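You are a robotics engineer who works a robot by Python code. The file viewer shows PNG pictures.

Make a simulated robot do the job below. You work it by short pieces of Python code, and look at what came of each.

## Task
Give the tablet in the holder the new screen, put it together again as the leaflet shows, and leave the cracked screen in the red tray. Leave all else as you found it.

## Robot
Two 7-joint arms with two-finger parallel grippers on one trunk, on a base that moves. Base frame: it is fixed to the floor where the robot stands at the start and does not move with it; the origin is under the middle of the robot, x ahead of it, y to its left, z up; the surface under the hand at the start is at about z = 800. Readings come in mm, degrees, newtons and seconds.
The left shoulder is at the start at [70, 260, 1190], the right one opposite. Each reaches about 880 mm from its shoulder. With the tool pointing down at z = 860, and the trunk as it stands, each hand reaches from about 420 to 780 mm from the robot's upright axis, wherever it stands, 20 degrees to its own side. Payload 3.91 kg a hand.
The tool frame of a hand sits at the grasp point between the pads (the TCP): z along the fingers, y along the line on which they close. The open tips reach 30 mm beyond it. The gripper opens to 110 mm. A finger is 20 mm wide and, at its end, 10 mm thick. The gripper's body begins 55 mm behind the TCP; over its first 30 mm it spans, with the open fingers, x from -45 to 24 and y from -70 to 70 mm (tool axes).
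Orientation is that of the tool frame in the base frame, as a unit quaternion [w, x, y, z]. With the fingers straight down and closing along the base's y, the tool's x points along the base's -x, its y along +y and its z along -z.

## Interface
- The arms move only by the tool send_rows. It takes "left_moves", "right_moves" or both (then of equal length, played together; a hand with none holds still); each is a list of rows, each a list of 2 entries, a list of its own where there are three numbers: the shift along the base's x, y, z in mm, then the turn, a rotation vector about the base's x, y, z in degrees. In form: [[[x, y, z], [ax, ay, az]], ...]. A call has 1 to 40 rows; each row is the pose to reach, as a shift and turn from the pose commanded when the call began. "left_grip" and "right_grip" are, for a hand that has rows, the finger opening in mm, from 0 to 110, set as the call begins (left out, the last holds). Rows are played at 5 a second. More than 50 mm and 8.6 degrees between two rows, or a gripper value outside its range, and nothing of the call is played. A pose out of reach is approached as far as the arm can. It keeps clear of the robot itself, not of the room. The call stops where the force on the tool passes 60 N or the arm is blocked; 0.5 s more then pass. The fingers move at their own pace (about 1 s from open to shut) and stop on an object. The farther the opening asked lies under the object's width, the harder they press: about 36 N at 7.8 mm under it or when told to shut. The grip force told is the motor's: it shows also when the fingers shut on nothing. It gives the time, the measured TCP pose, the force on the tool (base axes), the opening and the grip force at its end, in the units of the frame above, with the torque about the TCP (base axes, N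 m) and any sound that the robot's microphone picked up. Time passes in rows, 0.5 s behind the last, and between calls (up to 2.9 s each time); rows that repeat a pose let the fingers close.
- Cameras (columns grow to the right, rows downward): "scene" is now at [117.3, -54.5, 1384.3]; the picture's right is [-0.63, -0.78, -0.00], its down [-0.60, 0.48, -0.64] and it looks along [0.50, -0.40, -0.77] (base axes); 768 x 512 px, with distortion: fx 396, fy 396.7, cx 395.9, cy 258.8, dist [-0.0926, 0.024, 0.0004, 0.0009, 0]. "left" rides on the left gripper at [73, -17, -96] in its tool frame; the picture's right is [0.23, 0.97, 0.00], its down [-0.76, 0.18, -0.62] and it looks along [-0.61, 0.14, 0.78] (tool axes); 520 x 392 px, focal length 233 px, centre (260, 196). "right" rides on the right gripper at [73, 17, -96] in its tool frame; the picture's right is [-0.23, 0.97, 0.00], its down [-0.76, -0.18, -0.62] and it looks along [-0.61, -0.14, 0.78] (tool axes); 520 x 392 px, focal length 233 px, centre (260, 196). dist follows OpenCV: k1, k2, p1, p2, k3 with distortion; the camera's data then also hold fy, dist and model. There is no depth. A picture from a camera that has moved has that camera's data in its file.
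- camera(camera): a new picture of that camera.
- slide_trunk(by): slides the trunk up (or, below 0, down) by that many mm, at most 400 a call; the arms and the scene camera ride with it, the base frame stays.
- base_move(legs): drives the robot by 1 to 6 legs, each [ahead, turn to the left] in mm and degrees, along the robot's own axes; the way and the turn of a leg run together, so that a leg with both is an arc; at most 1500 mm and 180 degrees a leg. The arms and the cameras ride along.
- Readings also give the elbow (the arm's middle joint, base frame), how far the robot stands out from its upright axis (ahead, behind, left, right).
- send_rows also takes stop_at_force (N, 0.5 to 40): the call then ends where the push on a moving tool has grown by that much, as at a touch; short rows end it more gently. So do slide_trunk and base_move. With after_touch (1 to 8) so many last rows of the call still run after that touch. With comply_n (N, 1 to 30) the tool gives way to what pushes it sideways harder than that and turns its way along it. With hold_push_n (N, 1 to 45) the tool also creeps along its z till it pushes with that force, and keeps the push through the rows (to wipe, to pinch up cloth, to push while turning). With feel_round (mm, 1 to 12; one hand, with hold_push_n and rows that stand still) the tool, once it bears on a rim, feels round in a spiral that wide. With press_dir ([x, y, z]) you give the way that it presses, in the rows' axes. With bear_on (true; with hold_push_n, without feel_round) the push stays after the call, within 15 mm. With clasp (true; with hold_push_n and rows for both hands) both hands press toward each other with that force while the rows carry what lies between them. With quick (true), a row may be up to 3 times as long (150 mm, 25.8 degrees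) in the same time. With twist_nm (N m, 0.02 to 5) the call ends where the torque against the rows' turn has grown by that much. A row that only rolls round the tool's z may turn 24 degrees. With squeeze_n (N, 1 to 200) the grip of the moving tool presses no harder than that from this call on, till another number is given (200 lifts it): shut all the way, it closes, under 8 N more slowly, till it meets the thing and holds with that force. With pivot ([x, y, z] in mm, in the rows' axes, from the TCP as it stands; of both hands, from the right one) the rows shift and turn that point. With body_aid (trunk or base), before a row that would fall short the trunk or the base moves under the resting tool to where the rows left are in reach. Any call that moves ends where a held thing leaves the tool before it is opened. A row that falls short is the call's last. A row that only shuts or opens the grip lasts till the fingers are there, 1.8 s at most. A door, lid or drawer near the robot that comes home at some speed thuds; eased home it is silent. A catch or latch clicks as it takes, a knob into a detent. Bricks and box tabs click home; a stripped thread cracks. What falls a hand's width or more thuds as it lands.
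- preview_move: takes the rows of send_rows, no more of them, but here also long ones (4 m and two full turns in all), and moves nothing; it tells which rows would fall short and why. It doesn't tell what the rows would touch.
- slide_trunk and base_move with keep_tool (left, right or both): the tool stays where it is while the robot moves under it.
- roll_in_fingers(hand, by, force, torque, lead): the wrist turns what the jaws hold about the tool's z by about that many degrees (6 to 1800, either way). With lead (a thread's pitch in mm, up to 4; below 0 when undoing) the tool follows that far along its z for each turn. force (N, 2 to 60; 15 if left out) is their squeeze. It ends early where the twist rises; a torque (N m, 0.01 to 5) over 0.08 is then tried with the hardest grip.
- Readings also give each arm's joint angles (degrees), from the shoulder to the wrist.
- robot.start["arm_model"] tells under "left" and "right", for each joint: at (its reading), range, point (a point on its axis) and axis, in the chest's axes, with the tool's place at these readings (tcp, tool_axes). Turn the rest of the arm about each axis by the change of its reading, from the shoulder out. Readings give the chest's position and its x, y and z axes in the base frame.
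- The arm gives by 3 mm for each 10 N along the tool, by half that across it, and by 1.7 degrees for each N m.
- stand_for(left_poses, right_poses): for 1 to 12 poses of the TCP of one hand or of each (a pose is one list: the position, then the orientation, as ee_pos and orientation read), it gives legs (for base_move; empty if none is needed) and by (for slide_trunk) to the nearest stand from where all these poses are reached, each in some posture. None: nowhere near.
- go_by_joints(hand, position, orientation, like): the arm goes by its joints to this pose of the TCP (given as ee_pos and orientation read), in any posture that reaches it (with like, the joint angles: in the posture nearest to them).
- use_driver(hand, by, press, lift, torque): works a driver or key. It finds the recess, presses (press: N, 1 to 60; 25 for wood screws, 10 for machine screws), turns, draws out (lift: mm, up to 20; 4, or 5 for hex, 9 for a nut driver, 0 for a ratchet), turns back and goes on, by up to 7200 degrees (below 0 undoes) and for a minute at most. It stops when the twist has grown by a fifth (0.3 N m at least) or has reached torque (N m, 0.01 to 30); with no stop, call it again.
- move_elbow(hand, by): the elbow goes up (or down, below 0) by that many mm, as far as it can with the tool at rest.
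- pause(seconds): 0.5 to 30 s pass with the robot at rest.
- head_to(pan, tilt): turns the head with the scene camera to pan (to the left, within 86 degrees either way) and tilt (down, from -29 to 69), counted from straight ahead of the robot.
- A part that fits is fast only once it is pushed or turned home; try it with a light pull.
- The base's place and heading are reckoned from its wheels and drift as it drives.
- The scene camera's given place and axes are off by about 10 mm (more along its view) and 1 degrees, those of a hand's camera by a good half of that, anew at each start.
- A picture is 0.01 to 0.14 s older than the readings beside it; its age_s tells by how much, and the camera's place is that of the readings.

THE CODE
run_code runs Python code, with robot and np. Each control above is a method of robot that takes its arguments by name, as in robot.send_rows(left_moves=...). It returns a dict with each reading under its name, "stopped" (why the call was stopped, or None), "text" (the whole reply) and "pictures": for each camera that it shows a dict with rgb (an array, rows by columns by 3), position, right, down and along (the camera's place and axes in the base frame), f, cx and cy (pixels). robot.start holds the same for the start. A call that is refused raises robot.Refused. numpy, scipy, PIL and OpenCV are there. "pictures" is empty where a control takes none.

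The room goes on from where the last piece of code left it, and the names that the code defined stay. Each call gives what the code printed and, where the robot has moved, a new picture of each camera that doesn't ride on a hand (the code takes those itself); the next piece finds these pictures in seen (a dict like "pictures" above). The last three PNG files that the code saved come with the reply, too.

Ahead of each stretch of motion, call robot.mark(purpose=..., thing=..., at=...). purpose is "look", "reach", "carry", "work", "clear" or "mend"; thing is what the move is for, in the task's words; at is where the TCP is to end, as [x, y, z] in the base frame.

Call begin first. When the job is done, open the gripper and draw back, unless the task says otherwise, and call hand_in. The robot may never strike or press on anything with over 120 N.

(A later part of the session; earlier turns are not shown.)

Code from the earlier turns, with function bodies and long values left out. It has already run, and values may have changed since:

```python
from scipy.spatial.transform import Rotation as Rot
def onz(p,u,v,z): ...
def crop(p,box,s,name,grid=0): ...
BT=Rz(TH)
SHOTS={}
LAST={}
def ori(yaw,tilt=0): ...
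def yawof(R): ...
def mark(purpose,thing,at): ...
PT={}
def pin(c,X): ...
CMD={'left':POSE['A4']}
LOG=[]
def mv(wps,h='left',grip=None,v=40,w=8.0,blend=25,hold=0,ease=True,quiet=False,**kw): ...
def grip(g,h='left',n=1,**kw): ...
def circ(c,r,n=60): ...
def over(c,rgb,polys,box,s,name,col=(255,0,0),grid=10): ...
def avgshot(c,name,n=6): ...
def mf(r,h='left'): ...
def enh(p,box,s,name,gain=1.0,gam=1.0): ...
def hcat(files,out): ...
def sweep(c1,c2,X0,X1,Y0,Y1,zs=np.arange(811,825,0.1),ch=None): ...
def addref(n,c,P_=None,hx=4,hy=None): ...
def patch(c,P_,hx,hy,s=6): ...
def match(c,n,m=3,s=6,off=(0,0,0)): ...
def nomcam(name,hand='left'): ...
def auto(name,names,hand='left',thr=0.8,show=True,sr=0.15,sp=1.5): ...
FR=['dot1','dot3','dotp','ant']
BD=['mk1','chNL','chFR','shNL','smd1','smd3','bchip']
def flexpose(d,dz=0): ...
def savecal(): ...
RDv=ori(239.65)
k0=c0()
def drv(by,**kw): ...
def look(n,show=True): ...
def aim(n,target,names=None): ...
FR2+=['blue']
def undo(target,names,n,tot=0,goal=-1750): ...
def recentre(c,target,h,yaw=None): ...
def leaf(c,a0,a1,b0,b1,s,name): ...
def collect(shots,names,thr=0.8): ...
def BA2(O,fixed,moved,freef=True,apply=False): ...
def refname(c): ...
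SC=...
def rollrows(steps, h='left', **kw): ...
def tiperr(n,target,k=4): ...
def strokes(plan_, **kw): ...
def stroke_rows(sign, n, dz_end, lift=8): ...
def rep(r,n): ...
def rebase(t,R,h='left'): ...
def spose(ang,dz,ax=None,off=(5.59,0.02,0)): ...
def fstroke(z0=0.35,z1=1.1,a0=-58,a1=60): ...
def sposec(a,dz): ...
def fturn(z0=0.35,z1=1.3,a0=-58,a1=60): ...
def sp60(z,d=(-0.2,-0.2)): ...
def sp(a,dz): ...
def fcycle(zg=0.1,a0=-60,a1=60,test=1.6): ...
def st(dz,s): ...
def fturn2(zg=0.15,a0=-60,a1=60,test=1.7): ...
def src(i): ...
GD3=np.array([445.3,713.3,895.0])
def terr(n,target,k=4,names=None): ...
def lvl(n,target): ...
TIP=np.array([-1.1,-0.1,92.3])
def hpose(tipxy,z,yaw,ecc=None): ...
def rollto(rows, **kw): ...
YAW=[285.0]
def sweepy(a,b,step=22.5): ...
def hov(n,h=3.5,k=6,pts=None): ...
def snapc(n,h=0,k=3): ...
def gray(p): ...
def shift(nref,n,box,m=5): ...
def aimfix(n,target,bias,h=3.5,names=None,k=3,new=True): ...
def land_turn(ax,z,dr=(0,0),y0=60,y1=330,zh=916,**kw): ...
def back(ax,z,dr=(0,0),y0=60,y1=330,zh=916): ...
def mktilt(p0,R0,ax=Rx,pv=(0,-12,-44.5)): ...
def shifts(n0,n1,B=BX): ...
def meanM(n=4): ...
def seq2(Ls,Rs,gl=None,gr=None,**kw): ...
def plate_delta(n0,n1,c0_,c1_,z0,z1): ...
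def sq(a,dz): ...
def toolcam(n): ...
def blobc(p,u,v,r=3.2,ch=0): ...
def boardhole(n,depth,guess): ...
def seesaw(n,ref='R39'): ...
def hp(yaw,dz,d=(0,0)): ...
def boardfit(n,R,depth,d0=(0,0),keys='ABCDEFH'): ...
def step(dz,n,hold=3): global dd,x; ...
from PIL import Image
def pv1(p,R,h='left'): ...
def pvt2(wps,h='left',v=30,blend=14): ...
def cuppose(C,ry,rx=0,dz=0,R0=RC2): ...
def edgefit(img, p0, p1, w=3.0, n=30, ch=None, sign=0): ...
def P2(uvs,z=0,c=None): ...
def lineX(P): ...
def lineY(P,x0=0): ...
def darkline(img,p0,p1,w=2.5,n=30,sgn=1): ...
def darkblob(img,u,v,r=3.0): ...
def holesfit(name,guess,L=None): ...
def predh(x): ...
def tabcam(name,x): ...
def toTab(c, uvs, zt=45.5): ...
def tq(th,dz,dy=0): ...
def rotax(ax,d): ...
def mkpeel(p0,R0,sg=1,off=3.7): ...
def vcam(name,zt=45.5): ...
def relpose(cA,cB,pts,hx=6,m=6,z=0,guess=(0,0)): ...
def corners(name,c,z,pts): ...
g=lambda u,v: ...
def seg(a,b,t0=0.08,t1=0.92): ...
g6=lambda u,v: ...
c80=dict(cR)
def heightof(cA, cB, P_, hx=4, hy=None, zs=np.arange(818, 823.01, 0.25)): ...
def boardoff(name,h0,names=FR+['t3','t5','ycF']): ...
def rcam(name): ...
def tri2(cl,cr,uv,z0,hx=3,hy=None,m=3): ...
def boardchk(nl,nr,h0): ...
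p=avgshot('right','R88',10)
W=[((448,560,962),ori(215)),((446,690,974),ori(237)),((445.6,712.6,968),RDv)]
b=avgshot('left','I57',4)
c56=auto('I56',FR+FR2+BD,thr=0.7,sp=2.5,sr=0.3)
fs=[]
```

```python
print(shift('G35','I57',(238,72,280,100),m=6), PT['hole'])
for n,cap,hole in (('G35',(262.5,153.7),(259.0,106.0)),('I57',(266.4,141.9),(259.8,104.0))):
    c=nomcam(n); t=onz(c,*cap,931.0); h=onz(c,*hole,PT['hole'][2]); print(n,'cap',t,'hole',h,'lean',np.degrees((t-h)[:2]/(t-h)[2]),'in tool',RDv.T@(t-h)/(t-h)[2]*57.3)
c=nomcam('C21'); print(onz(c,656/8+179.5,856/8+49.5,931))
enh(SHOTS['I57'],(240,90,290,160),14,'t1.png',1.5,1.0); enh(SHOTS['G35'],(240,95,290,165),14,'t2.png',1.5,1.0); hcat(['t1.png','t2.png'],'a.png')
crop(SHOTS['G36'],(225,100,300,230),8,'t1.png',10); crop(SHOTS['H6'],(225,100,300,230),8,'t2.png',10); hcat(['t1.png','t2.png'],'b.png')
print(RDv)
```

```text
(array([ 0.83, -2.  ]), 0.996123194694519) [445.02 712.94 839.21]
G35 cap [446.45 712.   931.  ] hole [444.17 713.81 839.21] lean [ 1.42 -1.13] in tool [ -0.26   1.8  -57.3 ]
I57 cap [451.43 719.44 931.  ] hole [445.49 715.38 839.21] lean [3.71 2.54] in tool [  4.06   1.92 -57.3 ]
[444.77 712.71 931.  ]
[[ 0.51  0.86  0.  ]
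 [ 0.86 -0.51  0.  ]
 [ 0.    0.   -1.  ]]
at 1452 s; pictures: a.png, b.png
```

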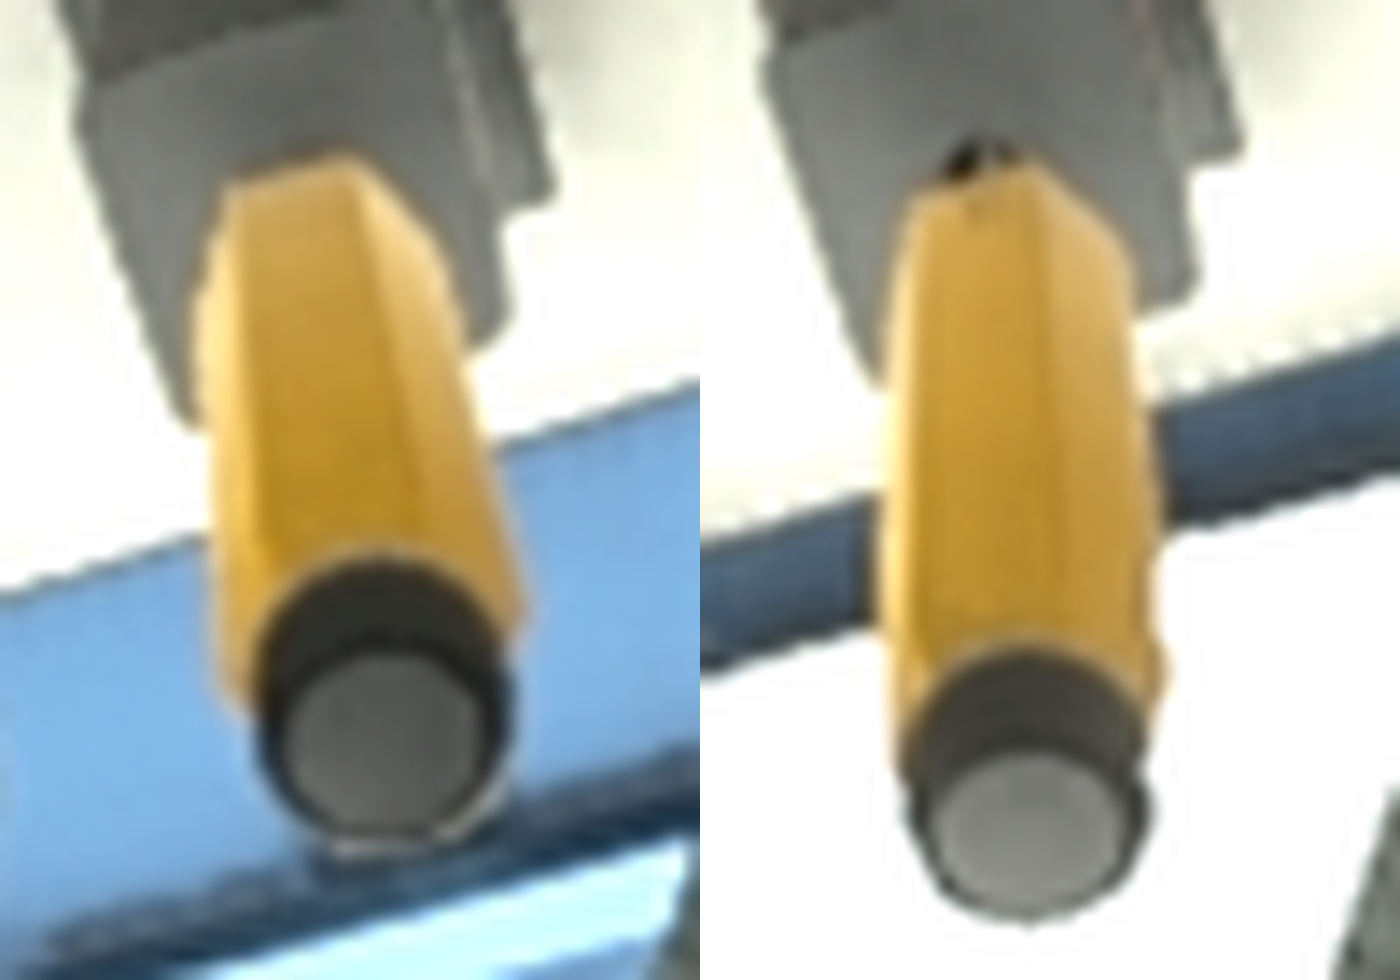

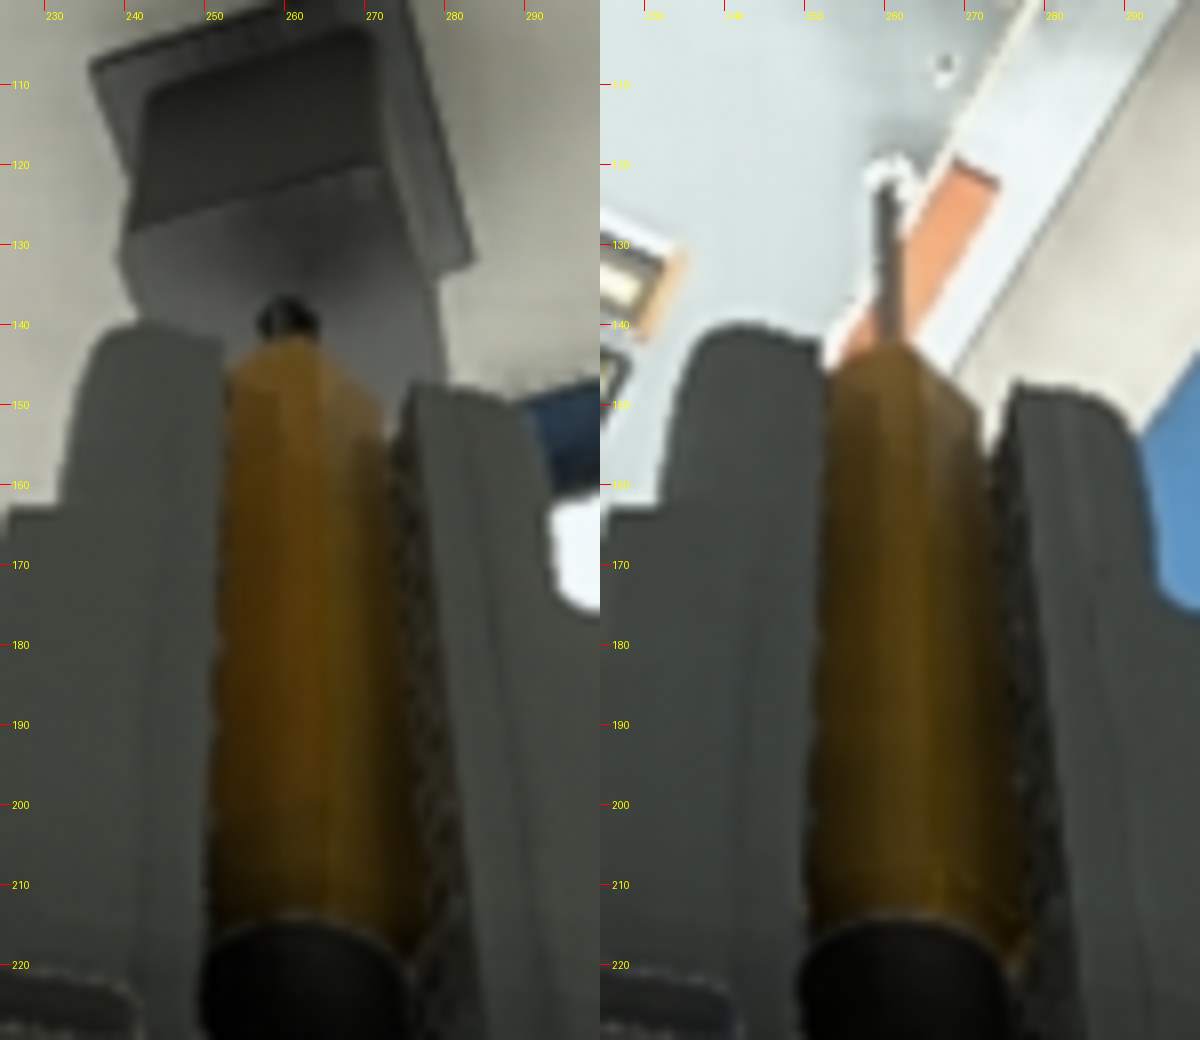

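```python
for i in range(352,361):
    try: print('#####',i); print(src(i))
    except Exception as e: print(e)
p=avgshot('left','I58',4)
crop(p,(160,0,360,260),4,'a.png',grid=20)
Image.fromarray(p['rgb']).resize((1040,784),Image.BICUBIC).save('b.png')
```

```text
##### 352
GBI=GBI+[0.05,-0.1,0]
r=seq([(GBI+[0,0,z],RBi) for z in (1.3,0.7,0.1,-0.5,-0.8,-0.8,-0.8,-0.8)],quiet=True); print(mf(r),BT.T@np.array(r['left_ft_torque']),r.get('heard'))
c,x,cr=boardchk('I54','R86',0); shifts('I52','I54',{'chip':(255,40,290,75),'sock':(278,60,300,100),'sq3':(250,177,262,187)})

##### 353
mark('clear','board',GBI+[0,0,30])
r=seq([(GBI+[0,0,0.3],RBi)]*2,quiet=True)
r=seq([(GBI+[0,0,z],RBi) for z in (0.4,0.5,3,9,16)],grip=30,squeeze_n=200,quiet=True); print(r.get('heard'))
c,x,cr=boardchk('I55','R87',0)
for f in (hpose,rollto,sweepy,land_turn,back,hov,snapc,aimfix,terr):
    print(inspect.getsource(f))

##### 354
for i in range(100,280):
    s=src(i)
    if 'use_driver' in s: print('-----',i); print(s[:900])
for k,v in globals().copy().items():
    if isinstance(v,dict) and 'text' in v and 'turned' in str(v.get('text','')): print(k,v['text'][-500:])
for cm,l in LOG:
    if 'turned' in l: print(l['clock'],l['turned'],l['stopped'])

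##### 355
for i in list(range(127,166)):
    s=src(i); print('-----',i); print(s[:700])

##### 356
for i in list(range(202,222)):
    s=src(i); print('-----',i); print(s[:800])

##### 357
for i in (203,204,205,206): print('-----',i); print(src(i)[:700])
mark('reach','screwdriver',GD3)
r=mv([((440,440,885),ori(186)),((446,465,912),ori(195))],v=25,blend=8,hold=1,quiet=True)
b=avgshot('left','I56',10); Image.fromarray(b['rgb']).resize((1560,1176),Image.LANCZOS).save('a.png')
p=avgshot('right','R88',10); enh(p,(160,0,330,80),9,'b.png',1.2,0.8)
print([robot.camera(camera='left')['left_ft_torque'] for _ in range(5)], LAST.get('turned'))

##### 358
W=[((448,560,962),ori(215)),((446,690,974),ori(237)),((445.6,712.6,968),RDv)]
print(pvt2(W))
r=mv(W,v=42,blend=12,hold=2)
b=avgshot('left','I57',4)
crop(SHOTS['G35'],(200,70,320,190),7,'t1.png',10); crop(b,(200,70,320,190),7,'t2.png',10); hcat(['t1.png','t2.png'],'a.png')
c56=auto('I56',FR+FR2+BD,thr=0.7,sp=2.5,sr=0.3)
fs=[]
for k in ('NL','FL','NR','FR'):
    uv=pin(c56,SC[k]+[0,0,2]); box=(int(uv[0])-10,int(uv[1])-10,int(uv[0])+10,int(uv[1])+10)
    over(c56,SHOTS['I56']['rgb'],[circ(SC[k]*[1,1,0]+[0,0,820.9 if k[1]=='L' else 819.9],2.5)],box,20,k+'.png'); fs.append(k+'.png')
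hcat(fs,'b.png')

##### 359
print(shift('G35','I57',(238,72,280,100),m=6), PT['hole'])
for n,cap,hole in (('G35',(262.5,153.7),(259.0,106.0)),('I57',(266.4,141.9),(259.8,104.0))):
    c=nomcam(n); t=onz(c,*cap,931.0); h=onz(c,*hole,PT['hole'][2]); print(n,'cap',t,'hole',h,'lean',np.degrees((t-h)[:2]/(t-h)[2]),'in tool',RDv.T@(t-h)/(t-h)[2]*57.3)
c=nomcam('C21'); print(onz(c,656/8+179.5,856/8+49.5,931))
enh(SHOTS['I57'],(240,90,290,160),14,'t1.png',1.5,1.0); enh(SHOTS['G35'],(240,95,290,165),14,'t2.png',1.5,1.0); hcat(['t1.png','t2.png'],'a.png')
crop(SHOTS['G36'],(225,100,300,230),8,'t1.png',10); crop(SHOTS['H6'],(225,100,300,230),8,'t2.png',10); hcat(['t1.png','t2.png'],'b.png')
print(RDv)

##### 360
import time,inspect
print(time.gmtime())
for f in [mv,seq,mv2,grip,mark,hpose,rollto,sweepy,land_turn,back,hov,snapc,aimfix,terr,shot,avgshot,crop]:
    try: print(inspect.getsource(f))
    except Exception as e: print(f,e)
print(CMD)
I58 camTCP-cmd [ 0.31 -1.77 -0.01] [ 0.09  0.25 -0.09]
at 1452 s; pictures: a.png, b.png
```

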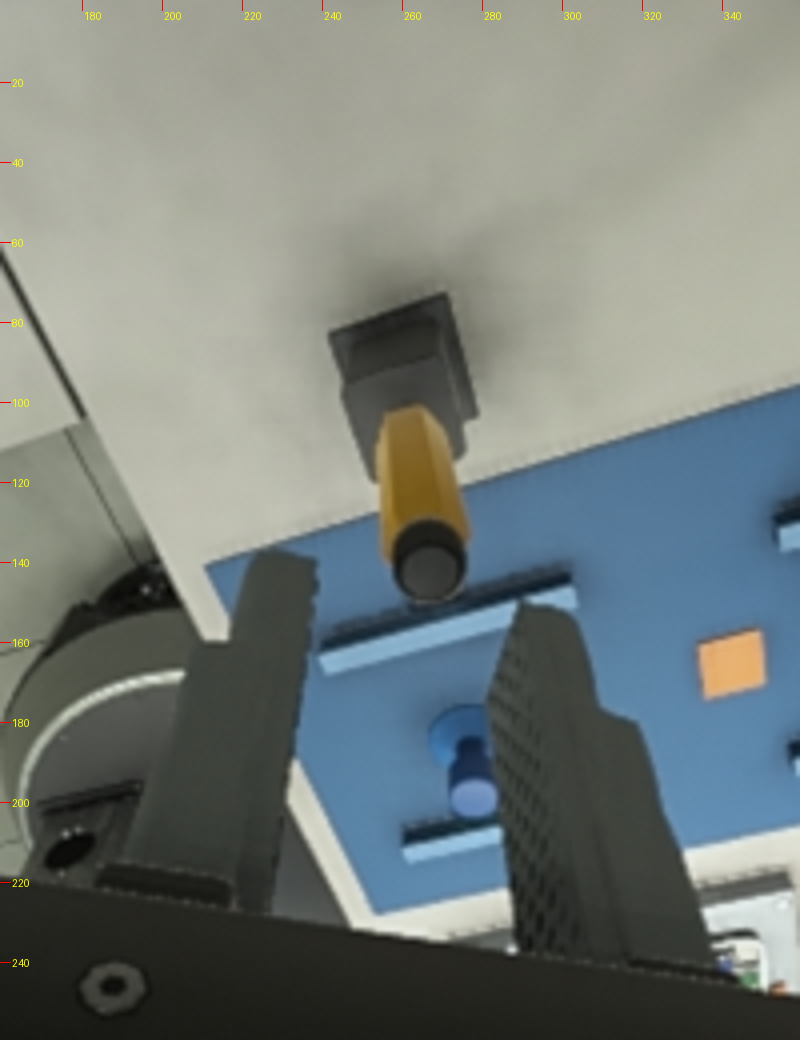

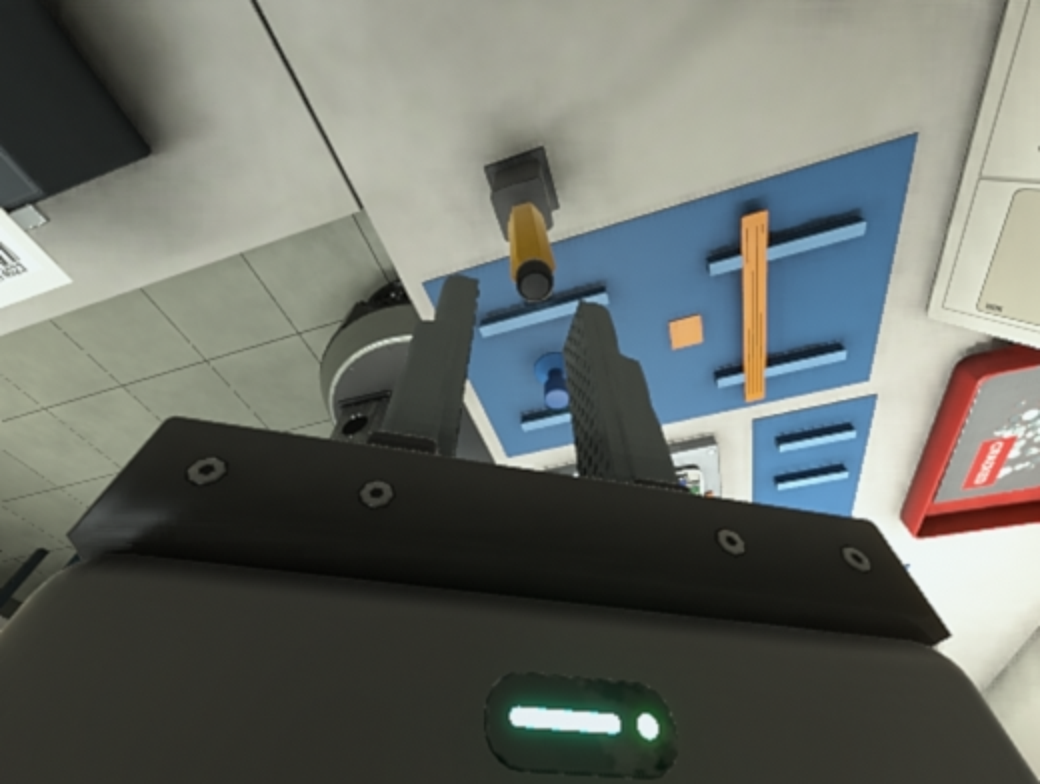

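```python
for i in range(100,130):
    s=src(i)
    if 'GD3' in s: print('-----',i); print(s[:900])
RD2=ori(299.65)
W=[((445.4,712.9,955),ori(275)),((445.3,713.3,935),RD2)]
print(pvt2(W+[((445.3,713.3,895),RD2),((445.3,713.3,960),RD2),((470,600,960),ori(315)),((512.3,425.7,920),ori(330))]))
```

```text
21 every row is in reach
at 1452 s; pictures: scene
```

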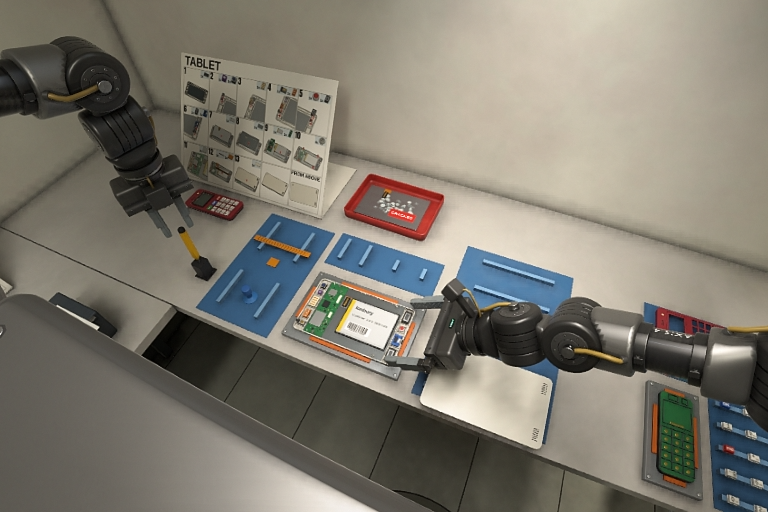

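```python
mark('reach','screwdriver',GD3)
r=mv([((445.4,712.9,960),ori(272)),((445.3,713.3,935),RD2)],grip=42,v=20,blend=8,hold=2)
b=avgshot('left','J1',6)
crop(b,(200,60,340,220),6,'a.png',10)
c=nomcam('J1'); 
for P in ((450.1,717.9,931),(444.75,713.5,839.2),(444.75,713.5,931)): print(P,pin(c,np.array(P)))
```

```text
t=1454.6 left T=[446.94 712.84 934.3 ] yaw=299.6 z=[-0.006, 0.001, -1.0] F=[-0.41 -0.53  0.  ] M=[-0.02, 0.05, -0.02] w=42.4 gf=0.0 q=[91.9, 78.2, -111.0, 92.0, -71.2, -0.3, 45.8] stop=None
   left joints allow a turn about the tool's z of: [220.0, -120.0]
   meas-cmd [ 1.64 -0.46 -0.7 ] [ 0.06  0.36 -0.09]
J1 camTCP-cmd [ 2.26 -1.35 -2.75] [0.03 0.36 0.01]
(450.1, 717.9, 931) [273.04 182.08]
(444.75, 713.5, 839.2) [260.53 119.12]
(444.75, 713.5, 931) [260.69 181.6 ]
at 1455 s; pictures: scene, a.png
```

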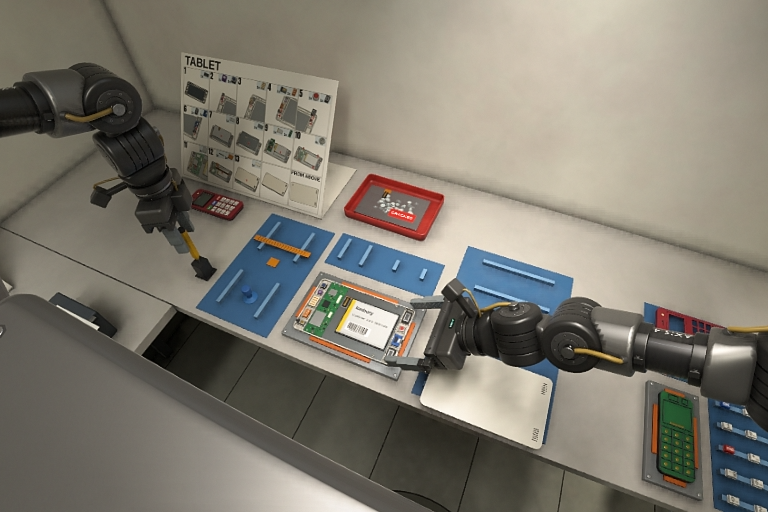

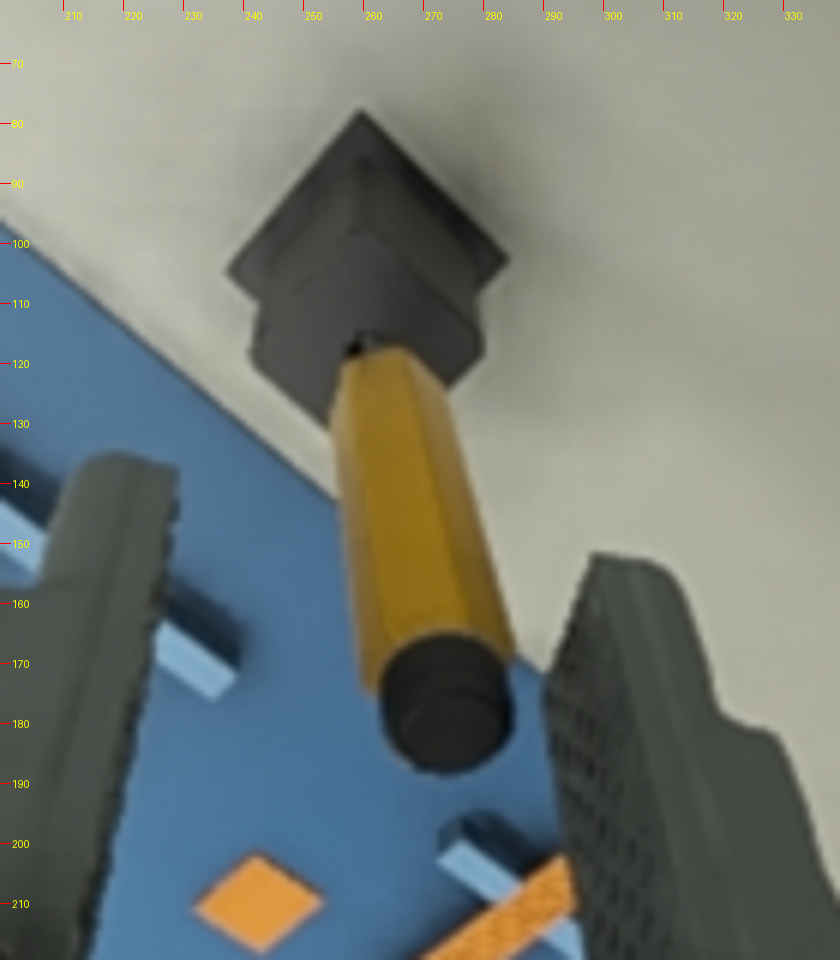

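```python
t=onz(c,274,181.5,931); h=onz(c,259.5,118,839.2); print(t,h,RD2.T@(t-h), RD2.T@(h-c['tcp']))
GD4=np.array([444.7,713.5,895.0])
r=mv([(GD4,RD2)],grip=34,v=20,hold=1)
b=avgshot('left','J2',4); crop(b,(215,100,315,240),6,'t1.png',10)
crop(SHOTS['G36'],(215,100,315,240),6,'t2.png',10); hcat(['t1.png','t2.png'],'a.png')
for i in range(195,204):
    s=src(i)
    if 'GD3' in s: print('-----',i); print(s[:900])
```

```text
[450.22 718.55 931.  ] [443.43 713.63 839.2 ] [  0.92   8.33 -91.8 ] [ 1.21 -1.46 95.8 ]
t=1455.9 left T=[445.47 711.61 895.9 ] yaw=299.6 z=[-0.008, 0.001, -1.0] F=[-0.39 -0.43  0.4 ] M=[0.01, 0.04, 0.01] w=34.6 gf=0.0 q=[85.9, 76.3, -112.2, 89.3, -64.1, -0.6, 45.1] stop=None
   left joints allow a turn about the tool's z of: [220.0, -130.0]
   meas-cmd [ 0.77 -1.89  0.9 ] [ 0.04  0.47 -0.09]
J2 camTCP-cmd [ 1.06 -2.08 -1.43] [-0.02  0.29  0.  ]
at 1456 s; pictures: scene, a.png
```

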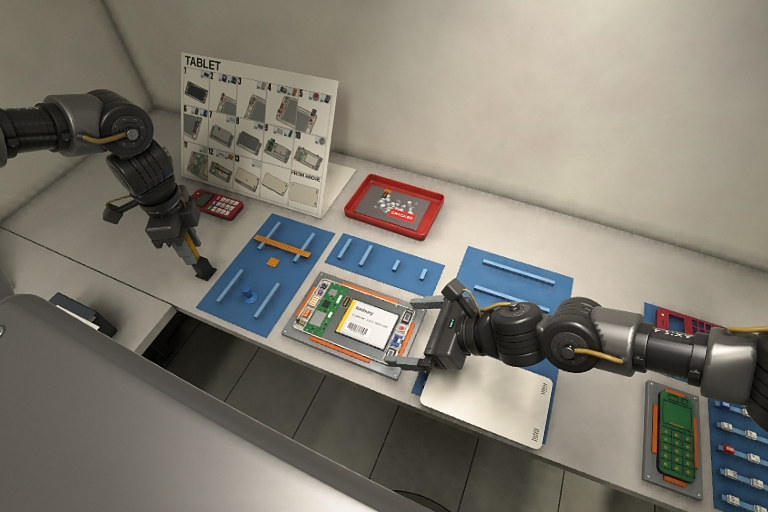

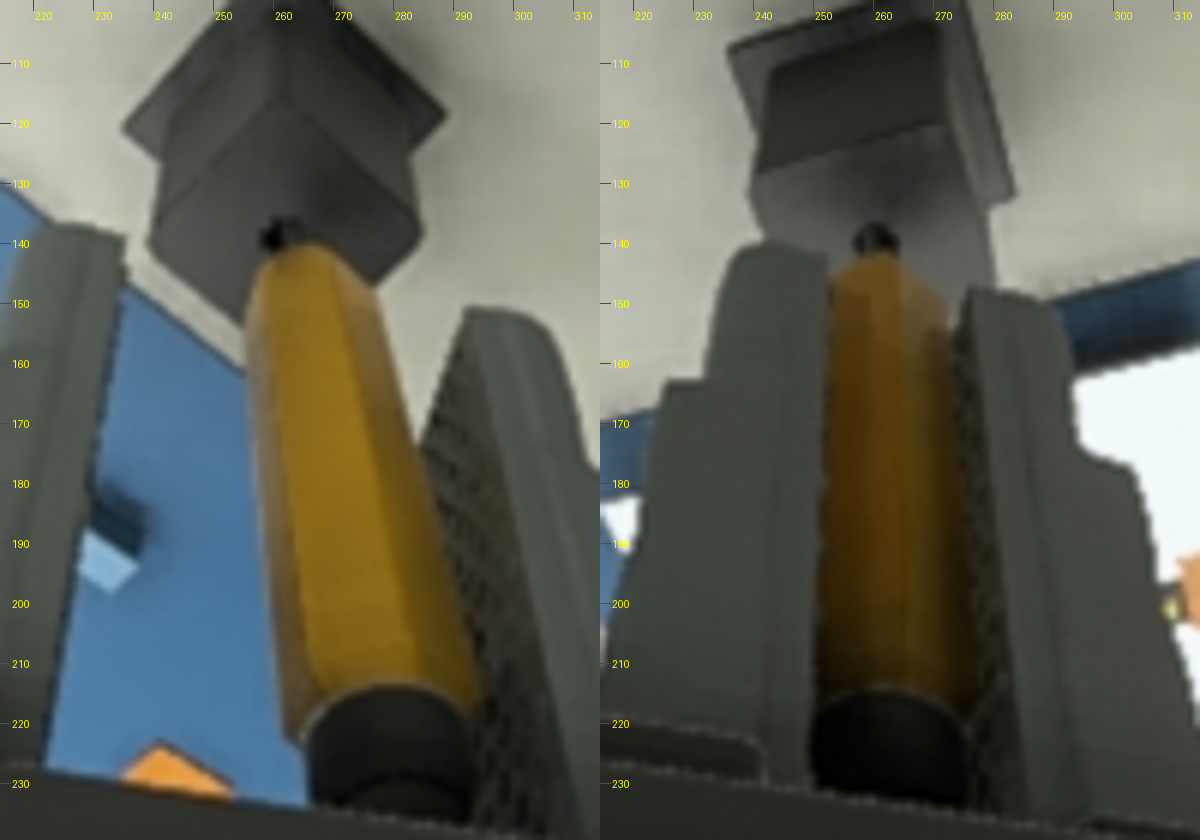

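```python
r=grip(0,n=1,squeeze_n=200); print(r.get('heard'))
b=avgshot('left','J3',4); crop(b,(215,100,315,240),6,'t1.png',10)
hcat(['t1.png','t2.png'],'a.png')
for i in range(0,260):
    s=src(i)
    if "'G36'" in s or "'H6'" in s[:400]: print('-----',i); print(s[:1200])
```

```text
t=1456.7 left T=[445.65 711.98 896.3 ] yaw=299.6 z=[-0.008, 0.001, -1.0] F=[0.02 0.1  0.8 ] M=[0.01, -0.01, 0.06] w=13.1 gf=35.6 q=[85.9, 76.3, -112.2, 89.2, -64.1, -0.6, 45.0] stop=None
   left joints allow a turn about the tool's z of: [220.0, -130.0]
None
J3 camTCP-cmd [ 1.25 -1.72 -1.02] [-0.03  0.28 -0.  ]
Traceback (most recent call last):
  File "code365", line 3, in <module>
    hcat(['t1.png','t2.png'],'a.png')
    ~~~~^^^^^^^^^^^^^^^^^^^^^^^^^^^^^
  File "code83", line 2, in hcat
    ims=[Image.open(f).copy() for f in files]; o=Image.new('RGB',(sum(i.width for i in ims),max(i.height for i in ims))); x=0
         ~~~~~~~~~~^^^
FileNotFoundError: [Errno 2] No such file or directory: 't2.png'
at 1457 s; pictures: scene, t1.png
```

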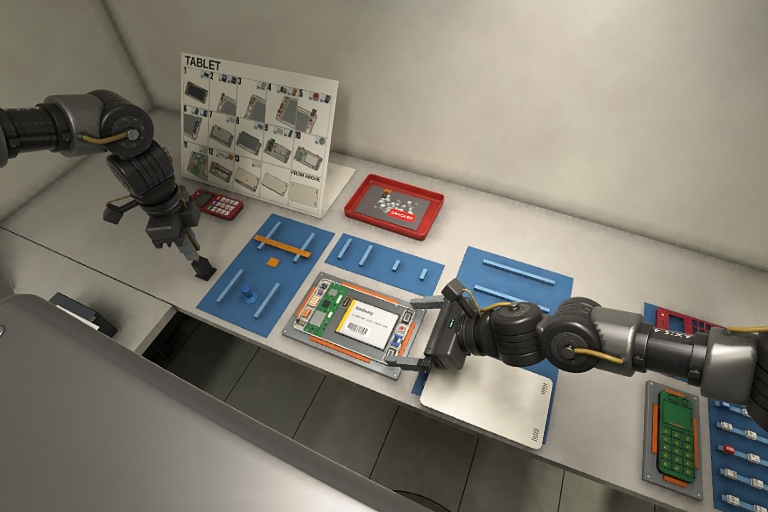

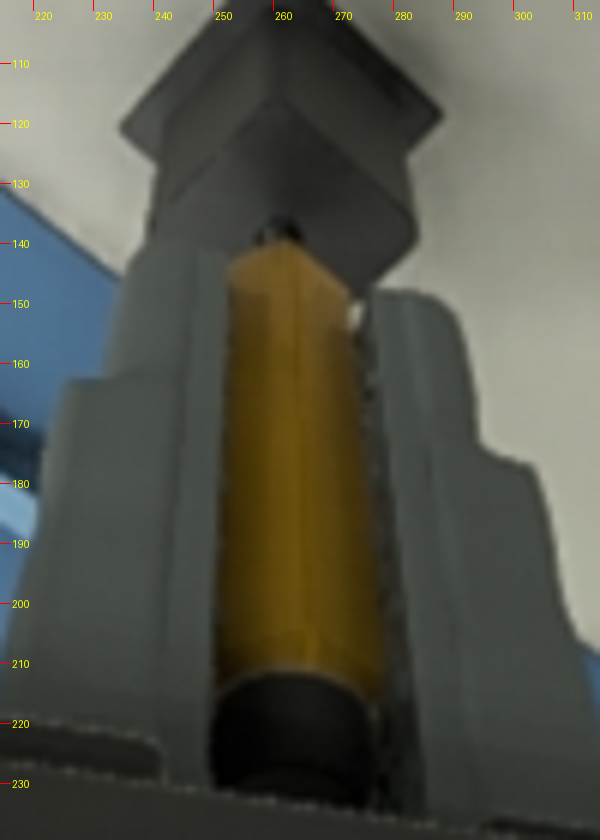

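```python
print(SHOTS['G36']['tcp'],SHOTS['J3']['tcp'])
mark('carry','screwdriver',(512.6,425.6,922))
W=[((444.7,713.5,925),RD2),((444.7,713.5,950),RD2),((470,660,962),ori(308)),((505,480,945),ori(326)),((512.6,426.5,930),ori(330)),((512.6,426.0,922),ori(330))]
print(pvt2(W))
r=mv(W,v=36,blend=10,hold=3)
b=avgshot('left','J4',8)
for n,f in (('H6','t1.png'),('J4','t2.png')): crop(SHOTS[n],(240,95,285,150),14,f,5)
hcat(['t1.png','t2.png'],'a.png')
crop(b,(130,20,400,220),4,'b.png',20)
```

```text
[445.71 712.78 895.4 ] [445.65 711.98 896.3 ]
13 every row is in reach
t=1459.6 left T=[512.57 424.29 922.2 ] yaw=330.3 z=[0.001, -0.002, -1.0] F=[ 0.27  0.35 -1.7 ] M=[0.02, 0.02, 0.0] w=13.0 gf=36.5 q=[82.2, 45.8, -98.9, 106.7, -77.6, -9.3, 122.9] stop=None
   left joints allow a turn about the tool's z of: [300.0, -50.0]
   meas-cmd [-0.03 -1.71  0.2 ] [-0.1  -0.05  0.31]
J4 camTCP-cmd [ 1.56 -1.61 -1.18] [-0.03 -0.    0.2 ]
at 1460 s; pictures: scene, a.png, b.png
```

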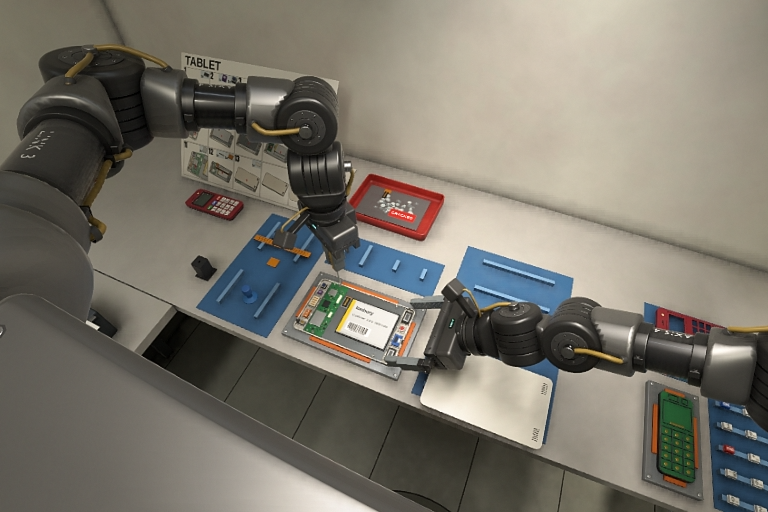

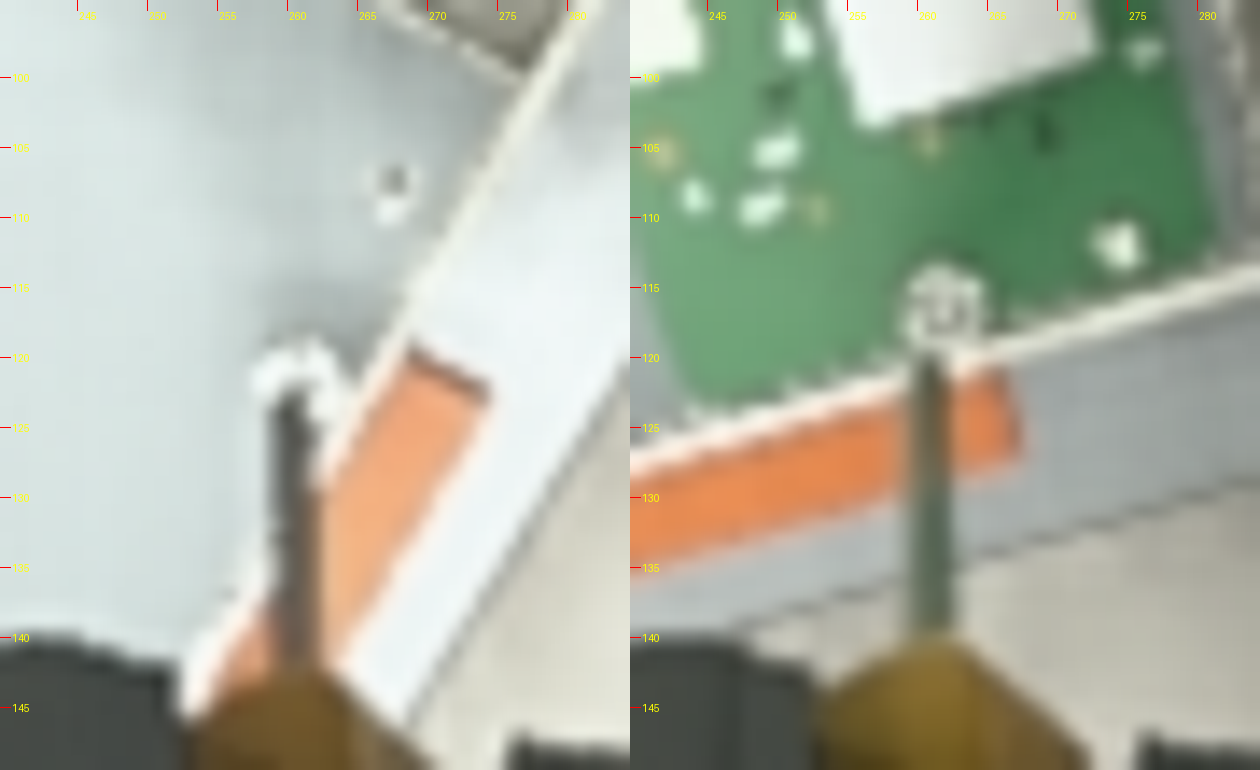

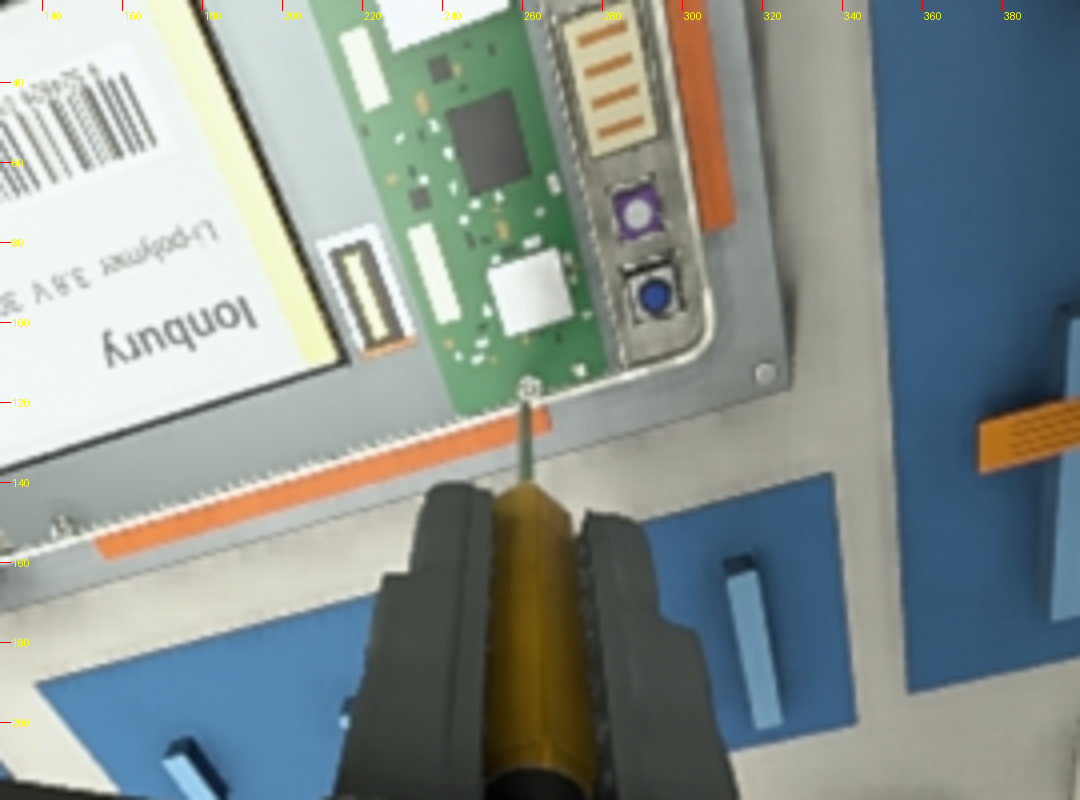

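```python
TIPo=TIP.copy(); print(pin(k0,TIPo), shift('H6','J4',(252,138,272,150)))
for dz in (0.5,0.9,1.3):
    print(dz,onz(k0,*(pin(k0,TIPo)+[0.35,-2.3]),92.3+dz))
c=auto('J4',FR+FR2+BD,thr=0.7,sp=2.5,sr=0.3)
print(c['tcp'],np.degrees(Rot.from_matrix(c['R']@ori(330).T).as_rotvec()))
print('head',onz(c,261.7,116.8,820.9), pin(c,SC['FL']*[1,1,0]+[0,0,820.9]))
p=avgshot('right','R89',10)
uv=pin(c80,SC['FL']); print(uv)
crop(p,(int(uv[0])-25,max(0,int(uv[1])-40),int(uv[0])+25,int(uv[1])+15),16,'a.png',5)
enh(SHOTS['J4'],(250,106,272,132),36,'b.png',1,1.0)
```

```text
[260.46 121.88] (array([ 0.5 , -1.83]), 0.9362914562225342)
0.5 [ 0.75 -0.21 92.8 ]
0.9 [ 0.59 -0.17 93.2 ]
1.3 [ 0.44 -0.14 93.6 ]
J4 true-cmd [ 1.27 -1.06 -0.94 -0.09  0.17  0.29] res px {'dotp': [0.6, -0.3], 'ant': [-0.2, 0.2], 'spF': [0.0, -0.3], 'spN': [-0.2, 0.5], 'red': [-0.4, -0.0], 'blue': [0.3, -0.2], 'chNL': [-0.2, 0.2], 'chFR': [0.3, -0.2], 'smd1': [0.2, -0.0], 'smd3': [-0.3, 0.1]}
[513.87 424.94 921.06] [-0.09  0.17  0.29]
head [513.41 425.63 820.9 ] [261.77 116.77]
[298.69   1.15]
at 1460 s; pictures: a.png, b.png
```

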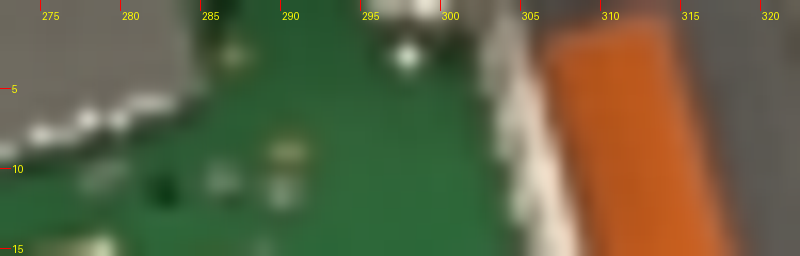

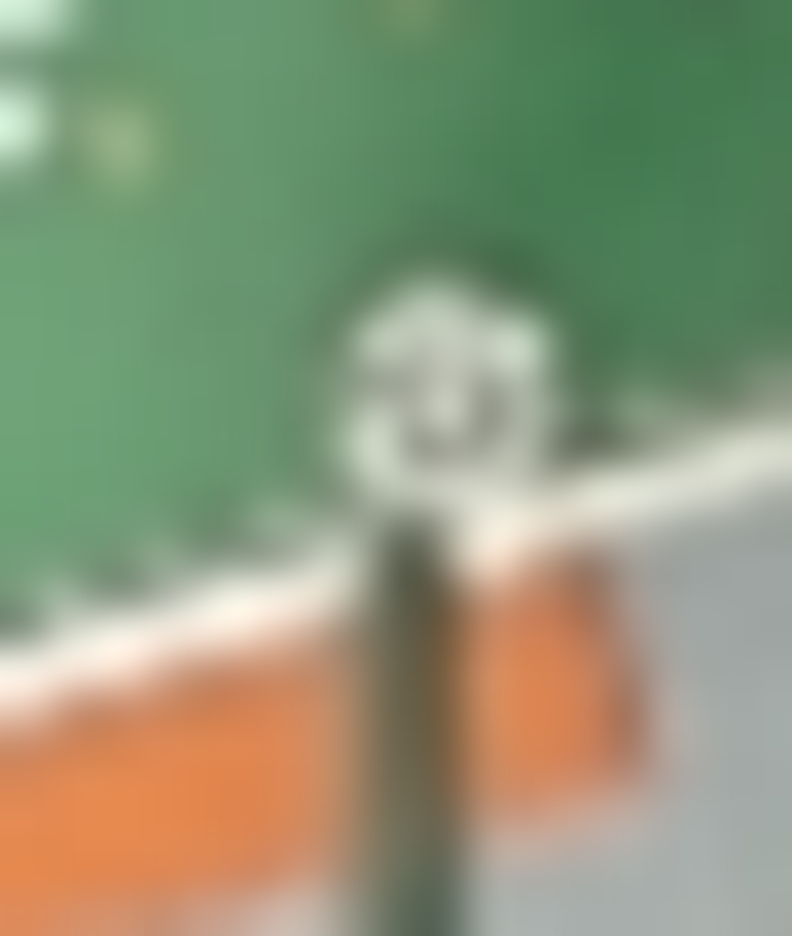

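```python
TIP=np.array([0.55,-0.15,93.2]); ECCv=np.array([0.4,0.35,0])
HT={'FL':np.array([513.4,425.65,820.9]),'NL':np.array([403.85,426.0,820.9]),'FR':np.array([512.9,305.6,819.9]),'NR':np.array([403.5,305.8,819.9])}
tip=c['tcp']+c['R']@TIP; cmdtip=(CMD['left'][0]+CMD['left'][1]@ECCv)[:2]
print(tip,cmdtip,HT['FL']-tip)
AX=cmdtip+(HT['FL']-tip)[:2]; print(AX)
YAW[0]=330.
mark('work','screw',(AX[0],AX[1],910))
r=rollto([(AX,z,330) for z in (920,918,917,917,917)])
NM=FR+FR2+BD
def look(n,key,k=6,show=True):
    p=avgshot('left',n,k); c=auto(n,NM,thr=0.7,sp=2.5,sr=0.25,show=show); tip=c['tcp']+c['R']@TIP; e=tip-HT[key]
    print('  ',n,'yaw %.0f'%yawof(c['R']),'tip-head',e,'cmd tip',(CMD['left'][0]+CMD['left'][1]@ECCv))
    over(c,p['rgb'],[circ(HT[key],2.5),circ(tip*[1,1,0]+[0,0,HT[key][2]],0.2)],(249,106,273,132),20,n+'.png',grid=5); return c,e
c,e=look('J5','FL'); hcat(['J5.png'],'a.png')
```

```text
[513.04 424.94 827.86] [512.43 426.5 ] [ 0.36  0.71 -6.96]
[512.79 427.21]
J5 camTCP-cmd [ 1.34 -1.38 -2.66] [-0.05 -0.09  0.16]
J5 true-cmd [ 1.15 -0.91 -1.17 -0.08  0.16  0.21] res px {'dotp': [0.3, -0.3], 'ant': [-0.2, 0.2], 'spF': [-0.0, -0.3], 'spN': [-0.2, 0.5], 'red': [-0.4, -0.1], 'blue': [0.4, -0.2], 'chNL': [-0.1, 0.3], 'chFR': [0.3, -0.2], 'smd1': [0.2, -0.1], 'smd3': [-0.2, 0.0]}
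   J5 yaw 330 tip-head [-0.11  0.17  1.73] cmd tip [512.79 427.21 917.  ]
at 1461 s; pictures: scene, a.png
```

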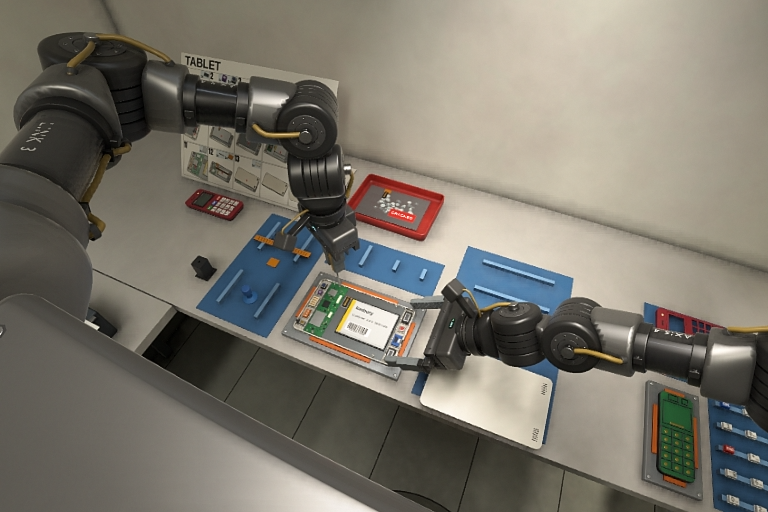

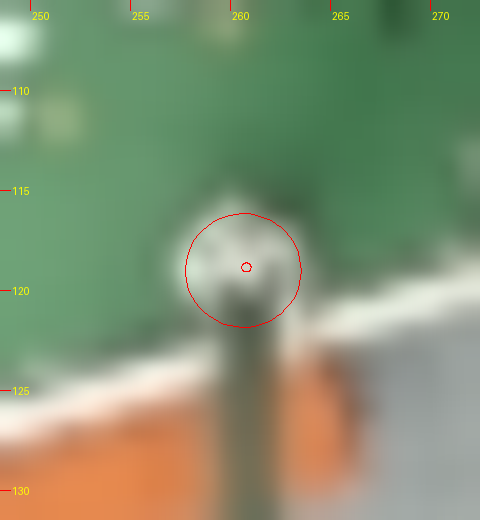

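```python
def stroke(ax,z,dr,y0=330,y1=60,zh=917,step=22.5,hold=5,land=True,**kw):
    dr=np.array(dr,float); ya=YAW[0]
    rows=([(ax,zh-(zh-z)*f,y0) for f in (0.35,0.75,1.0)] if land else [])+[(ax+dr*(330-y)/270,z,y) for y in sweepy(ya,y1,step)]
    rows+=[rows[-1]]*hold
    r=rollto(rows,**kw); F=mf(r); M=BT.T@np.array(r['left_ft_torque'])
    print('end yaw %.0f'%YAW[0],'F',F,'M',M,'level',(z+(F[2]+1.3)/2.5) if F is not None else None,'stop',r['stopped'],'heard',r.get('heard')); return r
DRL=np.array([0.7,-1.7])
r=stroke(AX,910.2,DRL,twist_nm=0.12); print(r['text'][-900:])
c,e=look('J6','FL'); hcat(['J5.png','J6.png'] if False else ['J6.png'],'a.png')
```

```text
end yaw 60 F [-0.72  1.42  5.39] M [0.17 0.08 0.02] level 912.8760000000001 stop None heard None
ean force: [1.25, 0.98, 5.39]
left_ft_torque: [0.11, -0.15, 0.02]
left_grip_width: 13.0
left_gripper_force: 35.9
left_joint angles: [94.5, 41.4, -122.6, 106.7, -60.8, -4.8, -144.8]
left_elbow: [672.0, -290.5, 1295.2]
right_ee_pos: [335.8, -400.1, 851.3]
right_orientation: [-0.044, 0.879, 0.085, 0.468]
right_ft_force: [-0.1, 0.4, -1.1]
right_mean force: [0.08, 0.15, -0.37]
right_ft_torque: [0.0, 0.0, 0.0]
right_grip_width: 109.8
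right_gripper_force: 0.0
right_joint angles: [63.2, 8.1, -110.8, 85.6, -10.2, -1.7, -118.9]
right_elbow: [-90.8, -441.7, 1109.6]
left joints allow a turn about the tool's z of: [30.0, -320.0]
trunk travel left (down, up): [-796.0, 144.0]
robot x, y, heading: [128.4, -1.0, -81.1]
stands out: [538.0, 284.0, 572.0, 357.0]
chest position: [129.0, -0.2, 1288.2]
chest axes: [[0.1543, -0.988, 0.0004], [0.988, 0.1543, 0.0], [0.0, 0.0004, 1.0]]
head pan, tilt: [25.1, 52.0]
J6 camTCP-cmd [-0.09 -0.42 -0.15] [ 0.23  0.08 -0.16]
J6 true-cmd [-0.26  0.12  1.8  -0.01  0.05  0.02] res px {'dot1': [0.1, -0.2], 'dot3': [0.1, -0.2], 'dotp': [0.1, 0.3], 'ant': [-0.2, -0.2], 'mk1': [-0.1, 0.2], 'chNL': [-0.3, -0.3], 'chFR': [0.1, 0.2], 'shNL': [0.3, 0.1], 'smd1': [-0.0, 0.0]}
   J6 yaw 60 tip-head [ 0.1  -0.42 -2.1 ] cmd tip [513.49 425.51 910.2 ]
at 1465 s; pictures: scene, a.png
```

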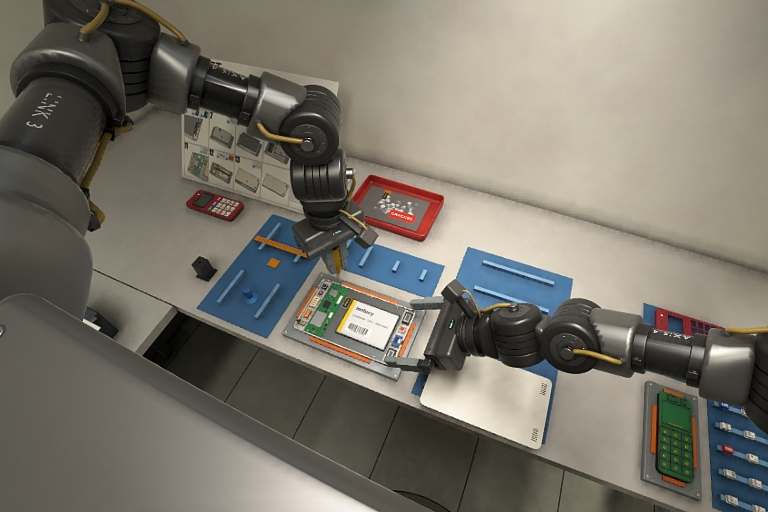

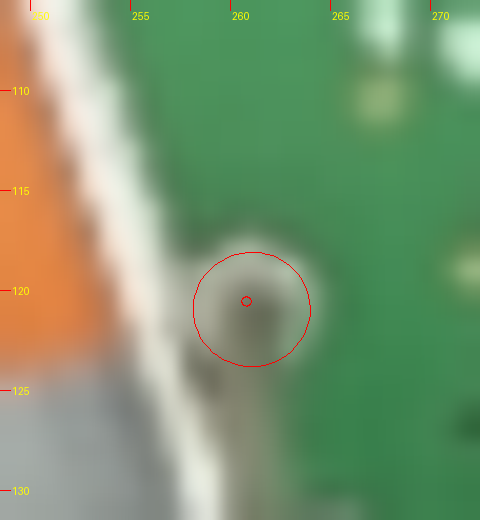

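```python
def backup(ax,z,dr,zh=917,y0=330):
    dr=np.array(dr,float); ya=YAW[0]; f=lambda y: ax+dr*(330-y)/270
    rows=[(f(ya),(z+zh)/2+0.5,ya),(f(ya),zh+0.5,ya)]+[(f(y),zh+0.5,y) for y in sweepy(ya,y0)]+[(f(y0),zh,y0)]*2
    return rollto(rows)
DRL=np.array([0.6,-1.4])
r=backup(AX,910.2,DRL); c,e=look('J7','FL',show=False)
ok=np.hypot(*e[:2])<0.9
if ok:
    AX=AX-0.6*e[:2]*(np.hypot(*e[:2])>0.3)
    r=stroke(AX,909.8,DRL,twist_nm=0.12); c,e=look('J8','FL',show=False); hcat(['J7.png','J8.png'],'a.png')
```

```text
J7 camTCP-cmd [ 1.37 -0.71 -1.01] [ 0.06 -0.01 -0.06]
   J7 yaw 330 tip-head [-0.18  1.29  2.4 ] cmd tip [512.79 427.21 917.  ]
at 1468 s; pictures: scene, J7.png
```

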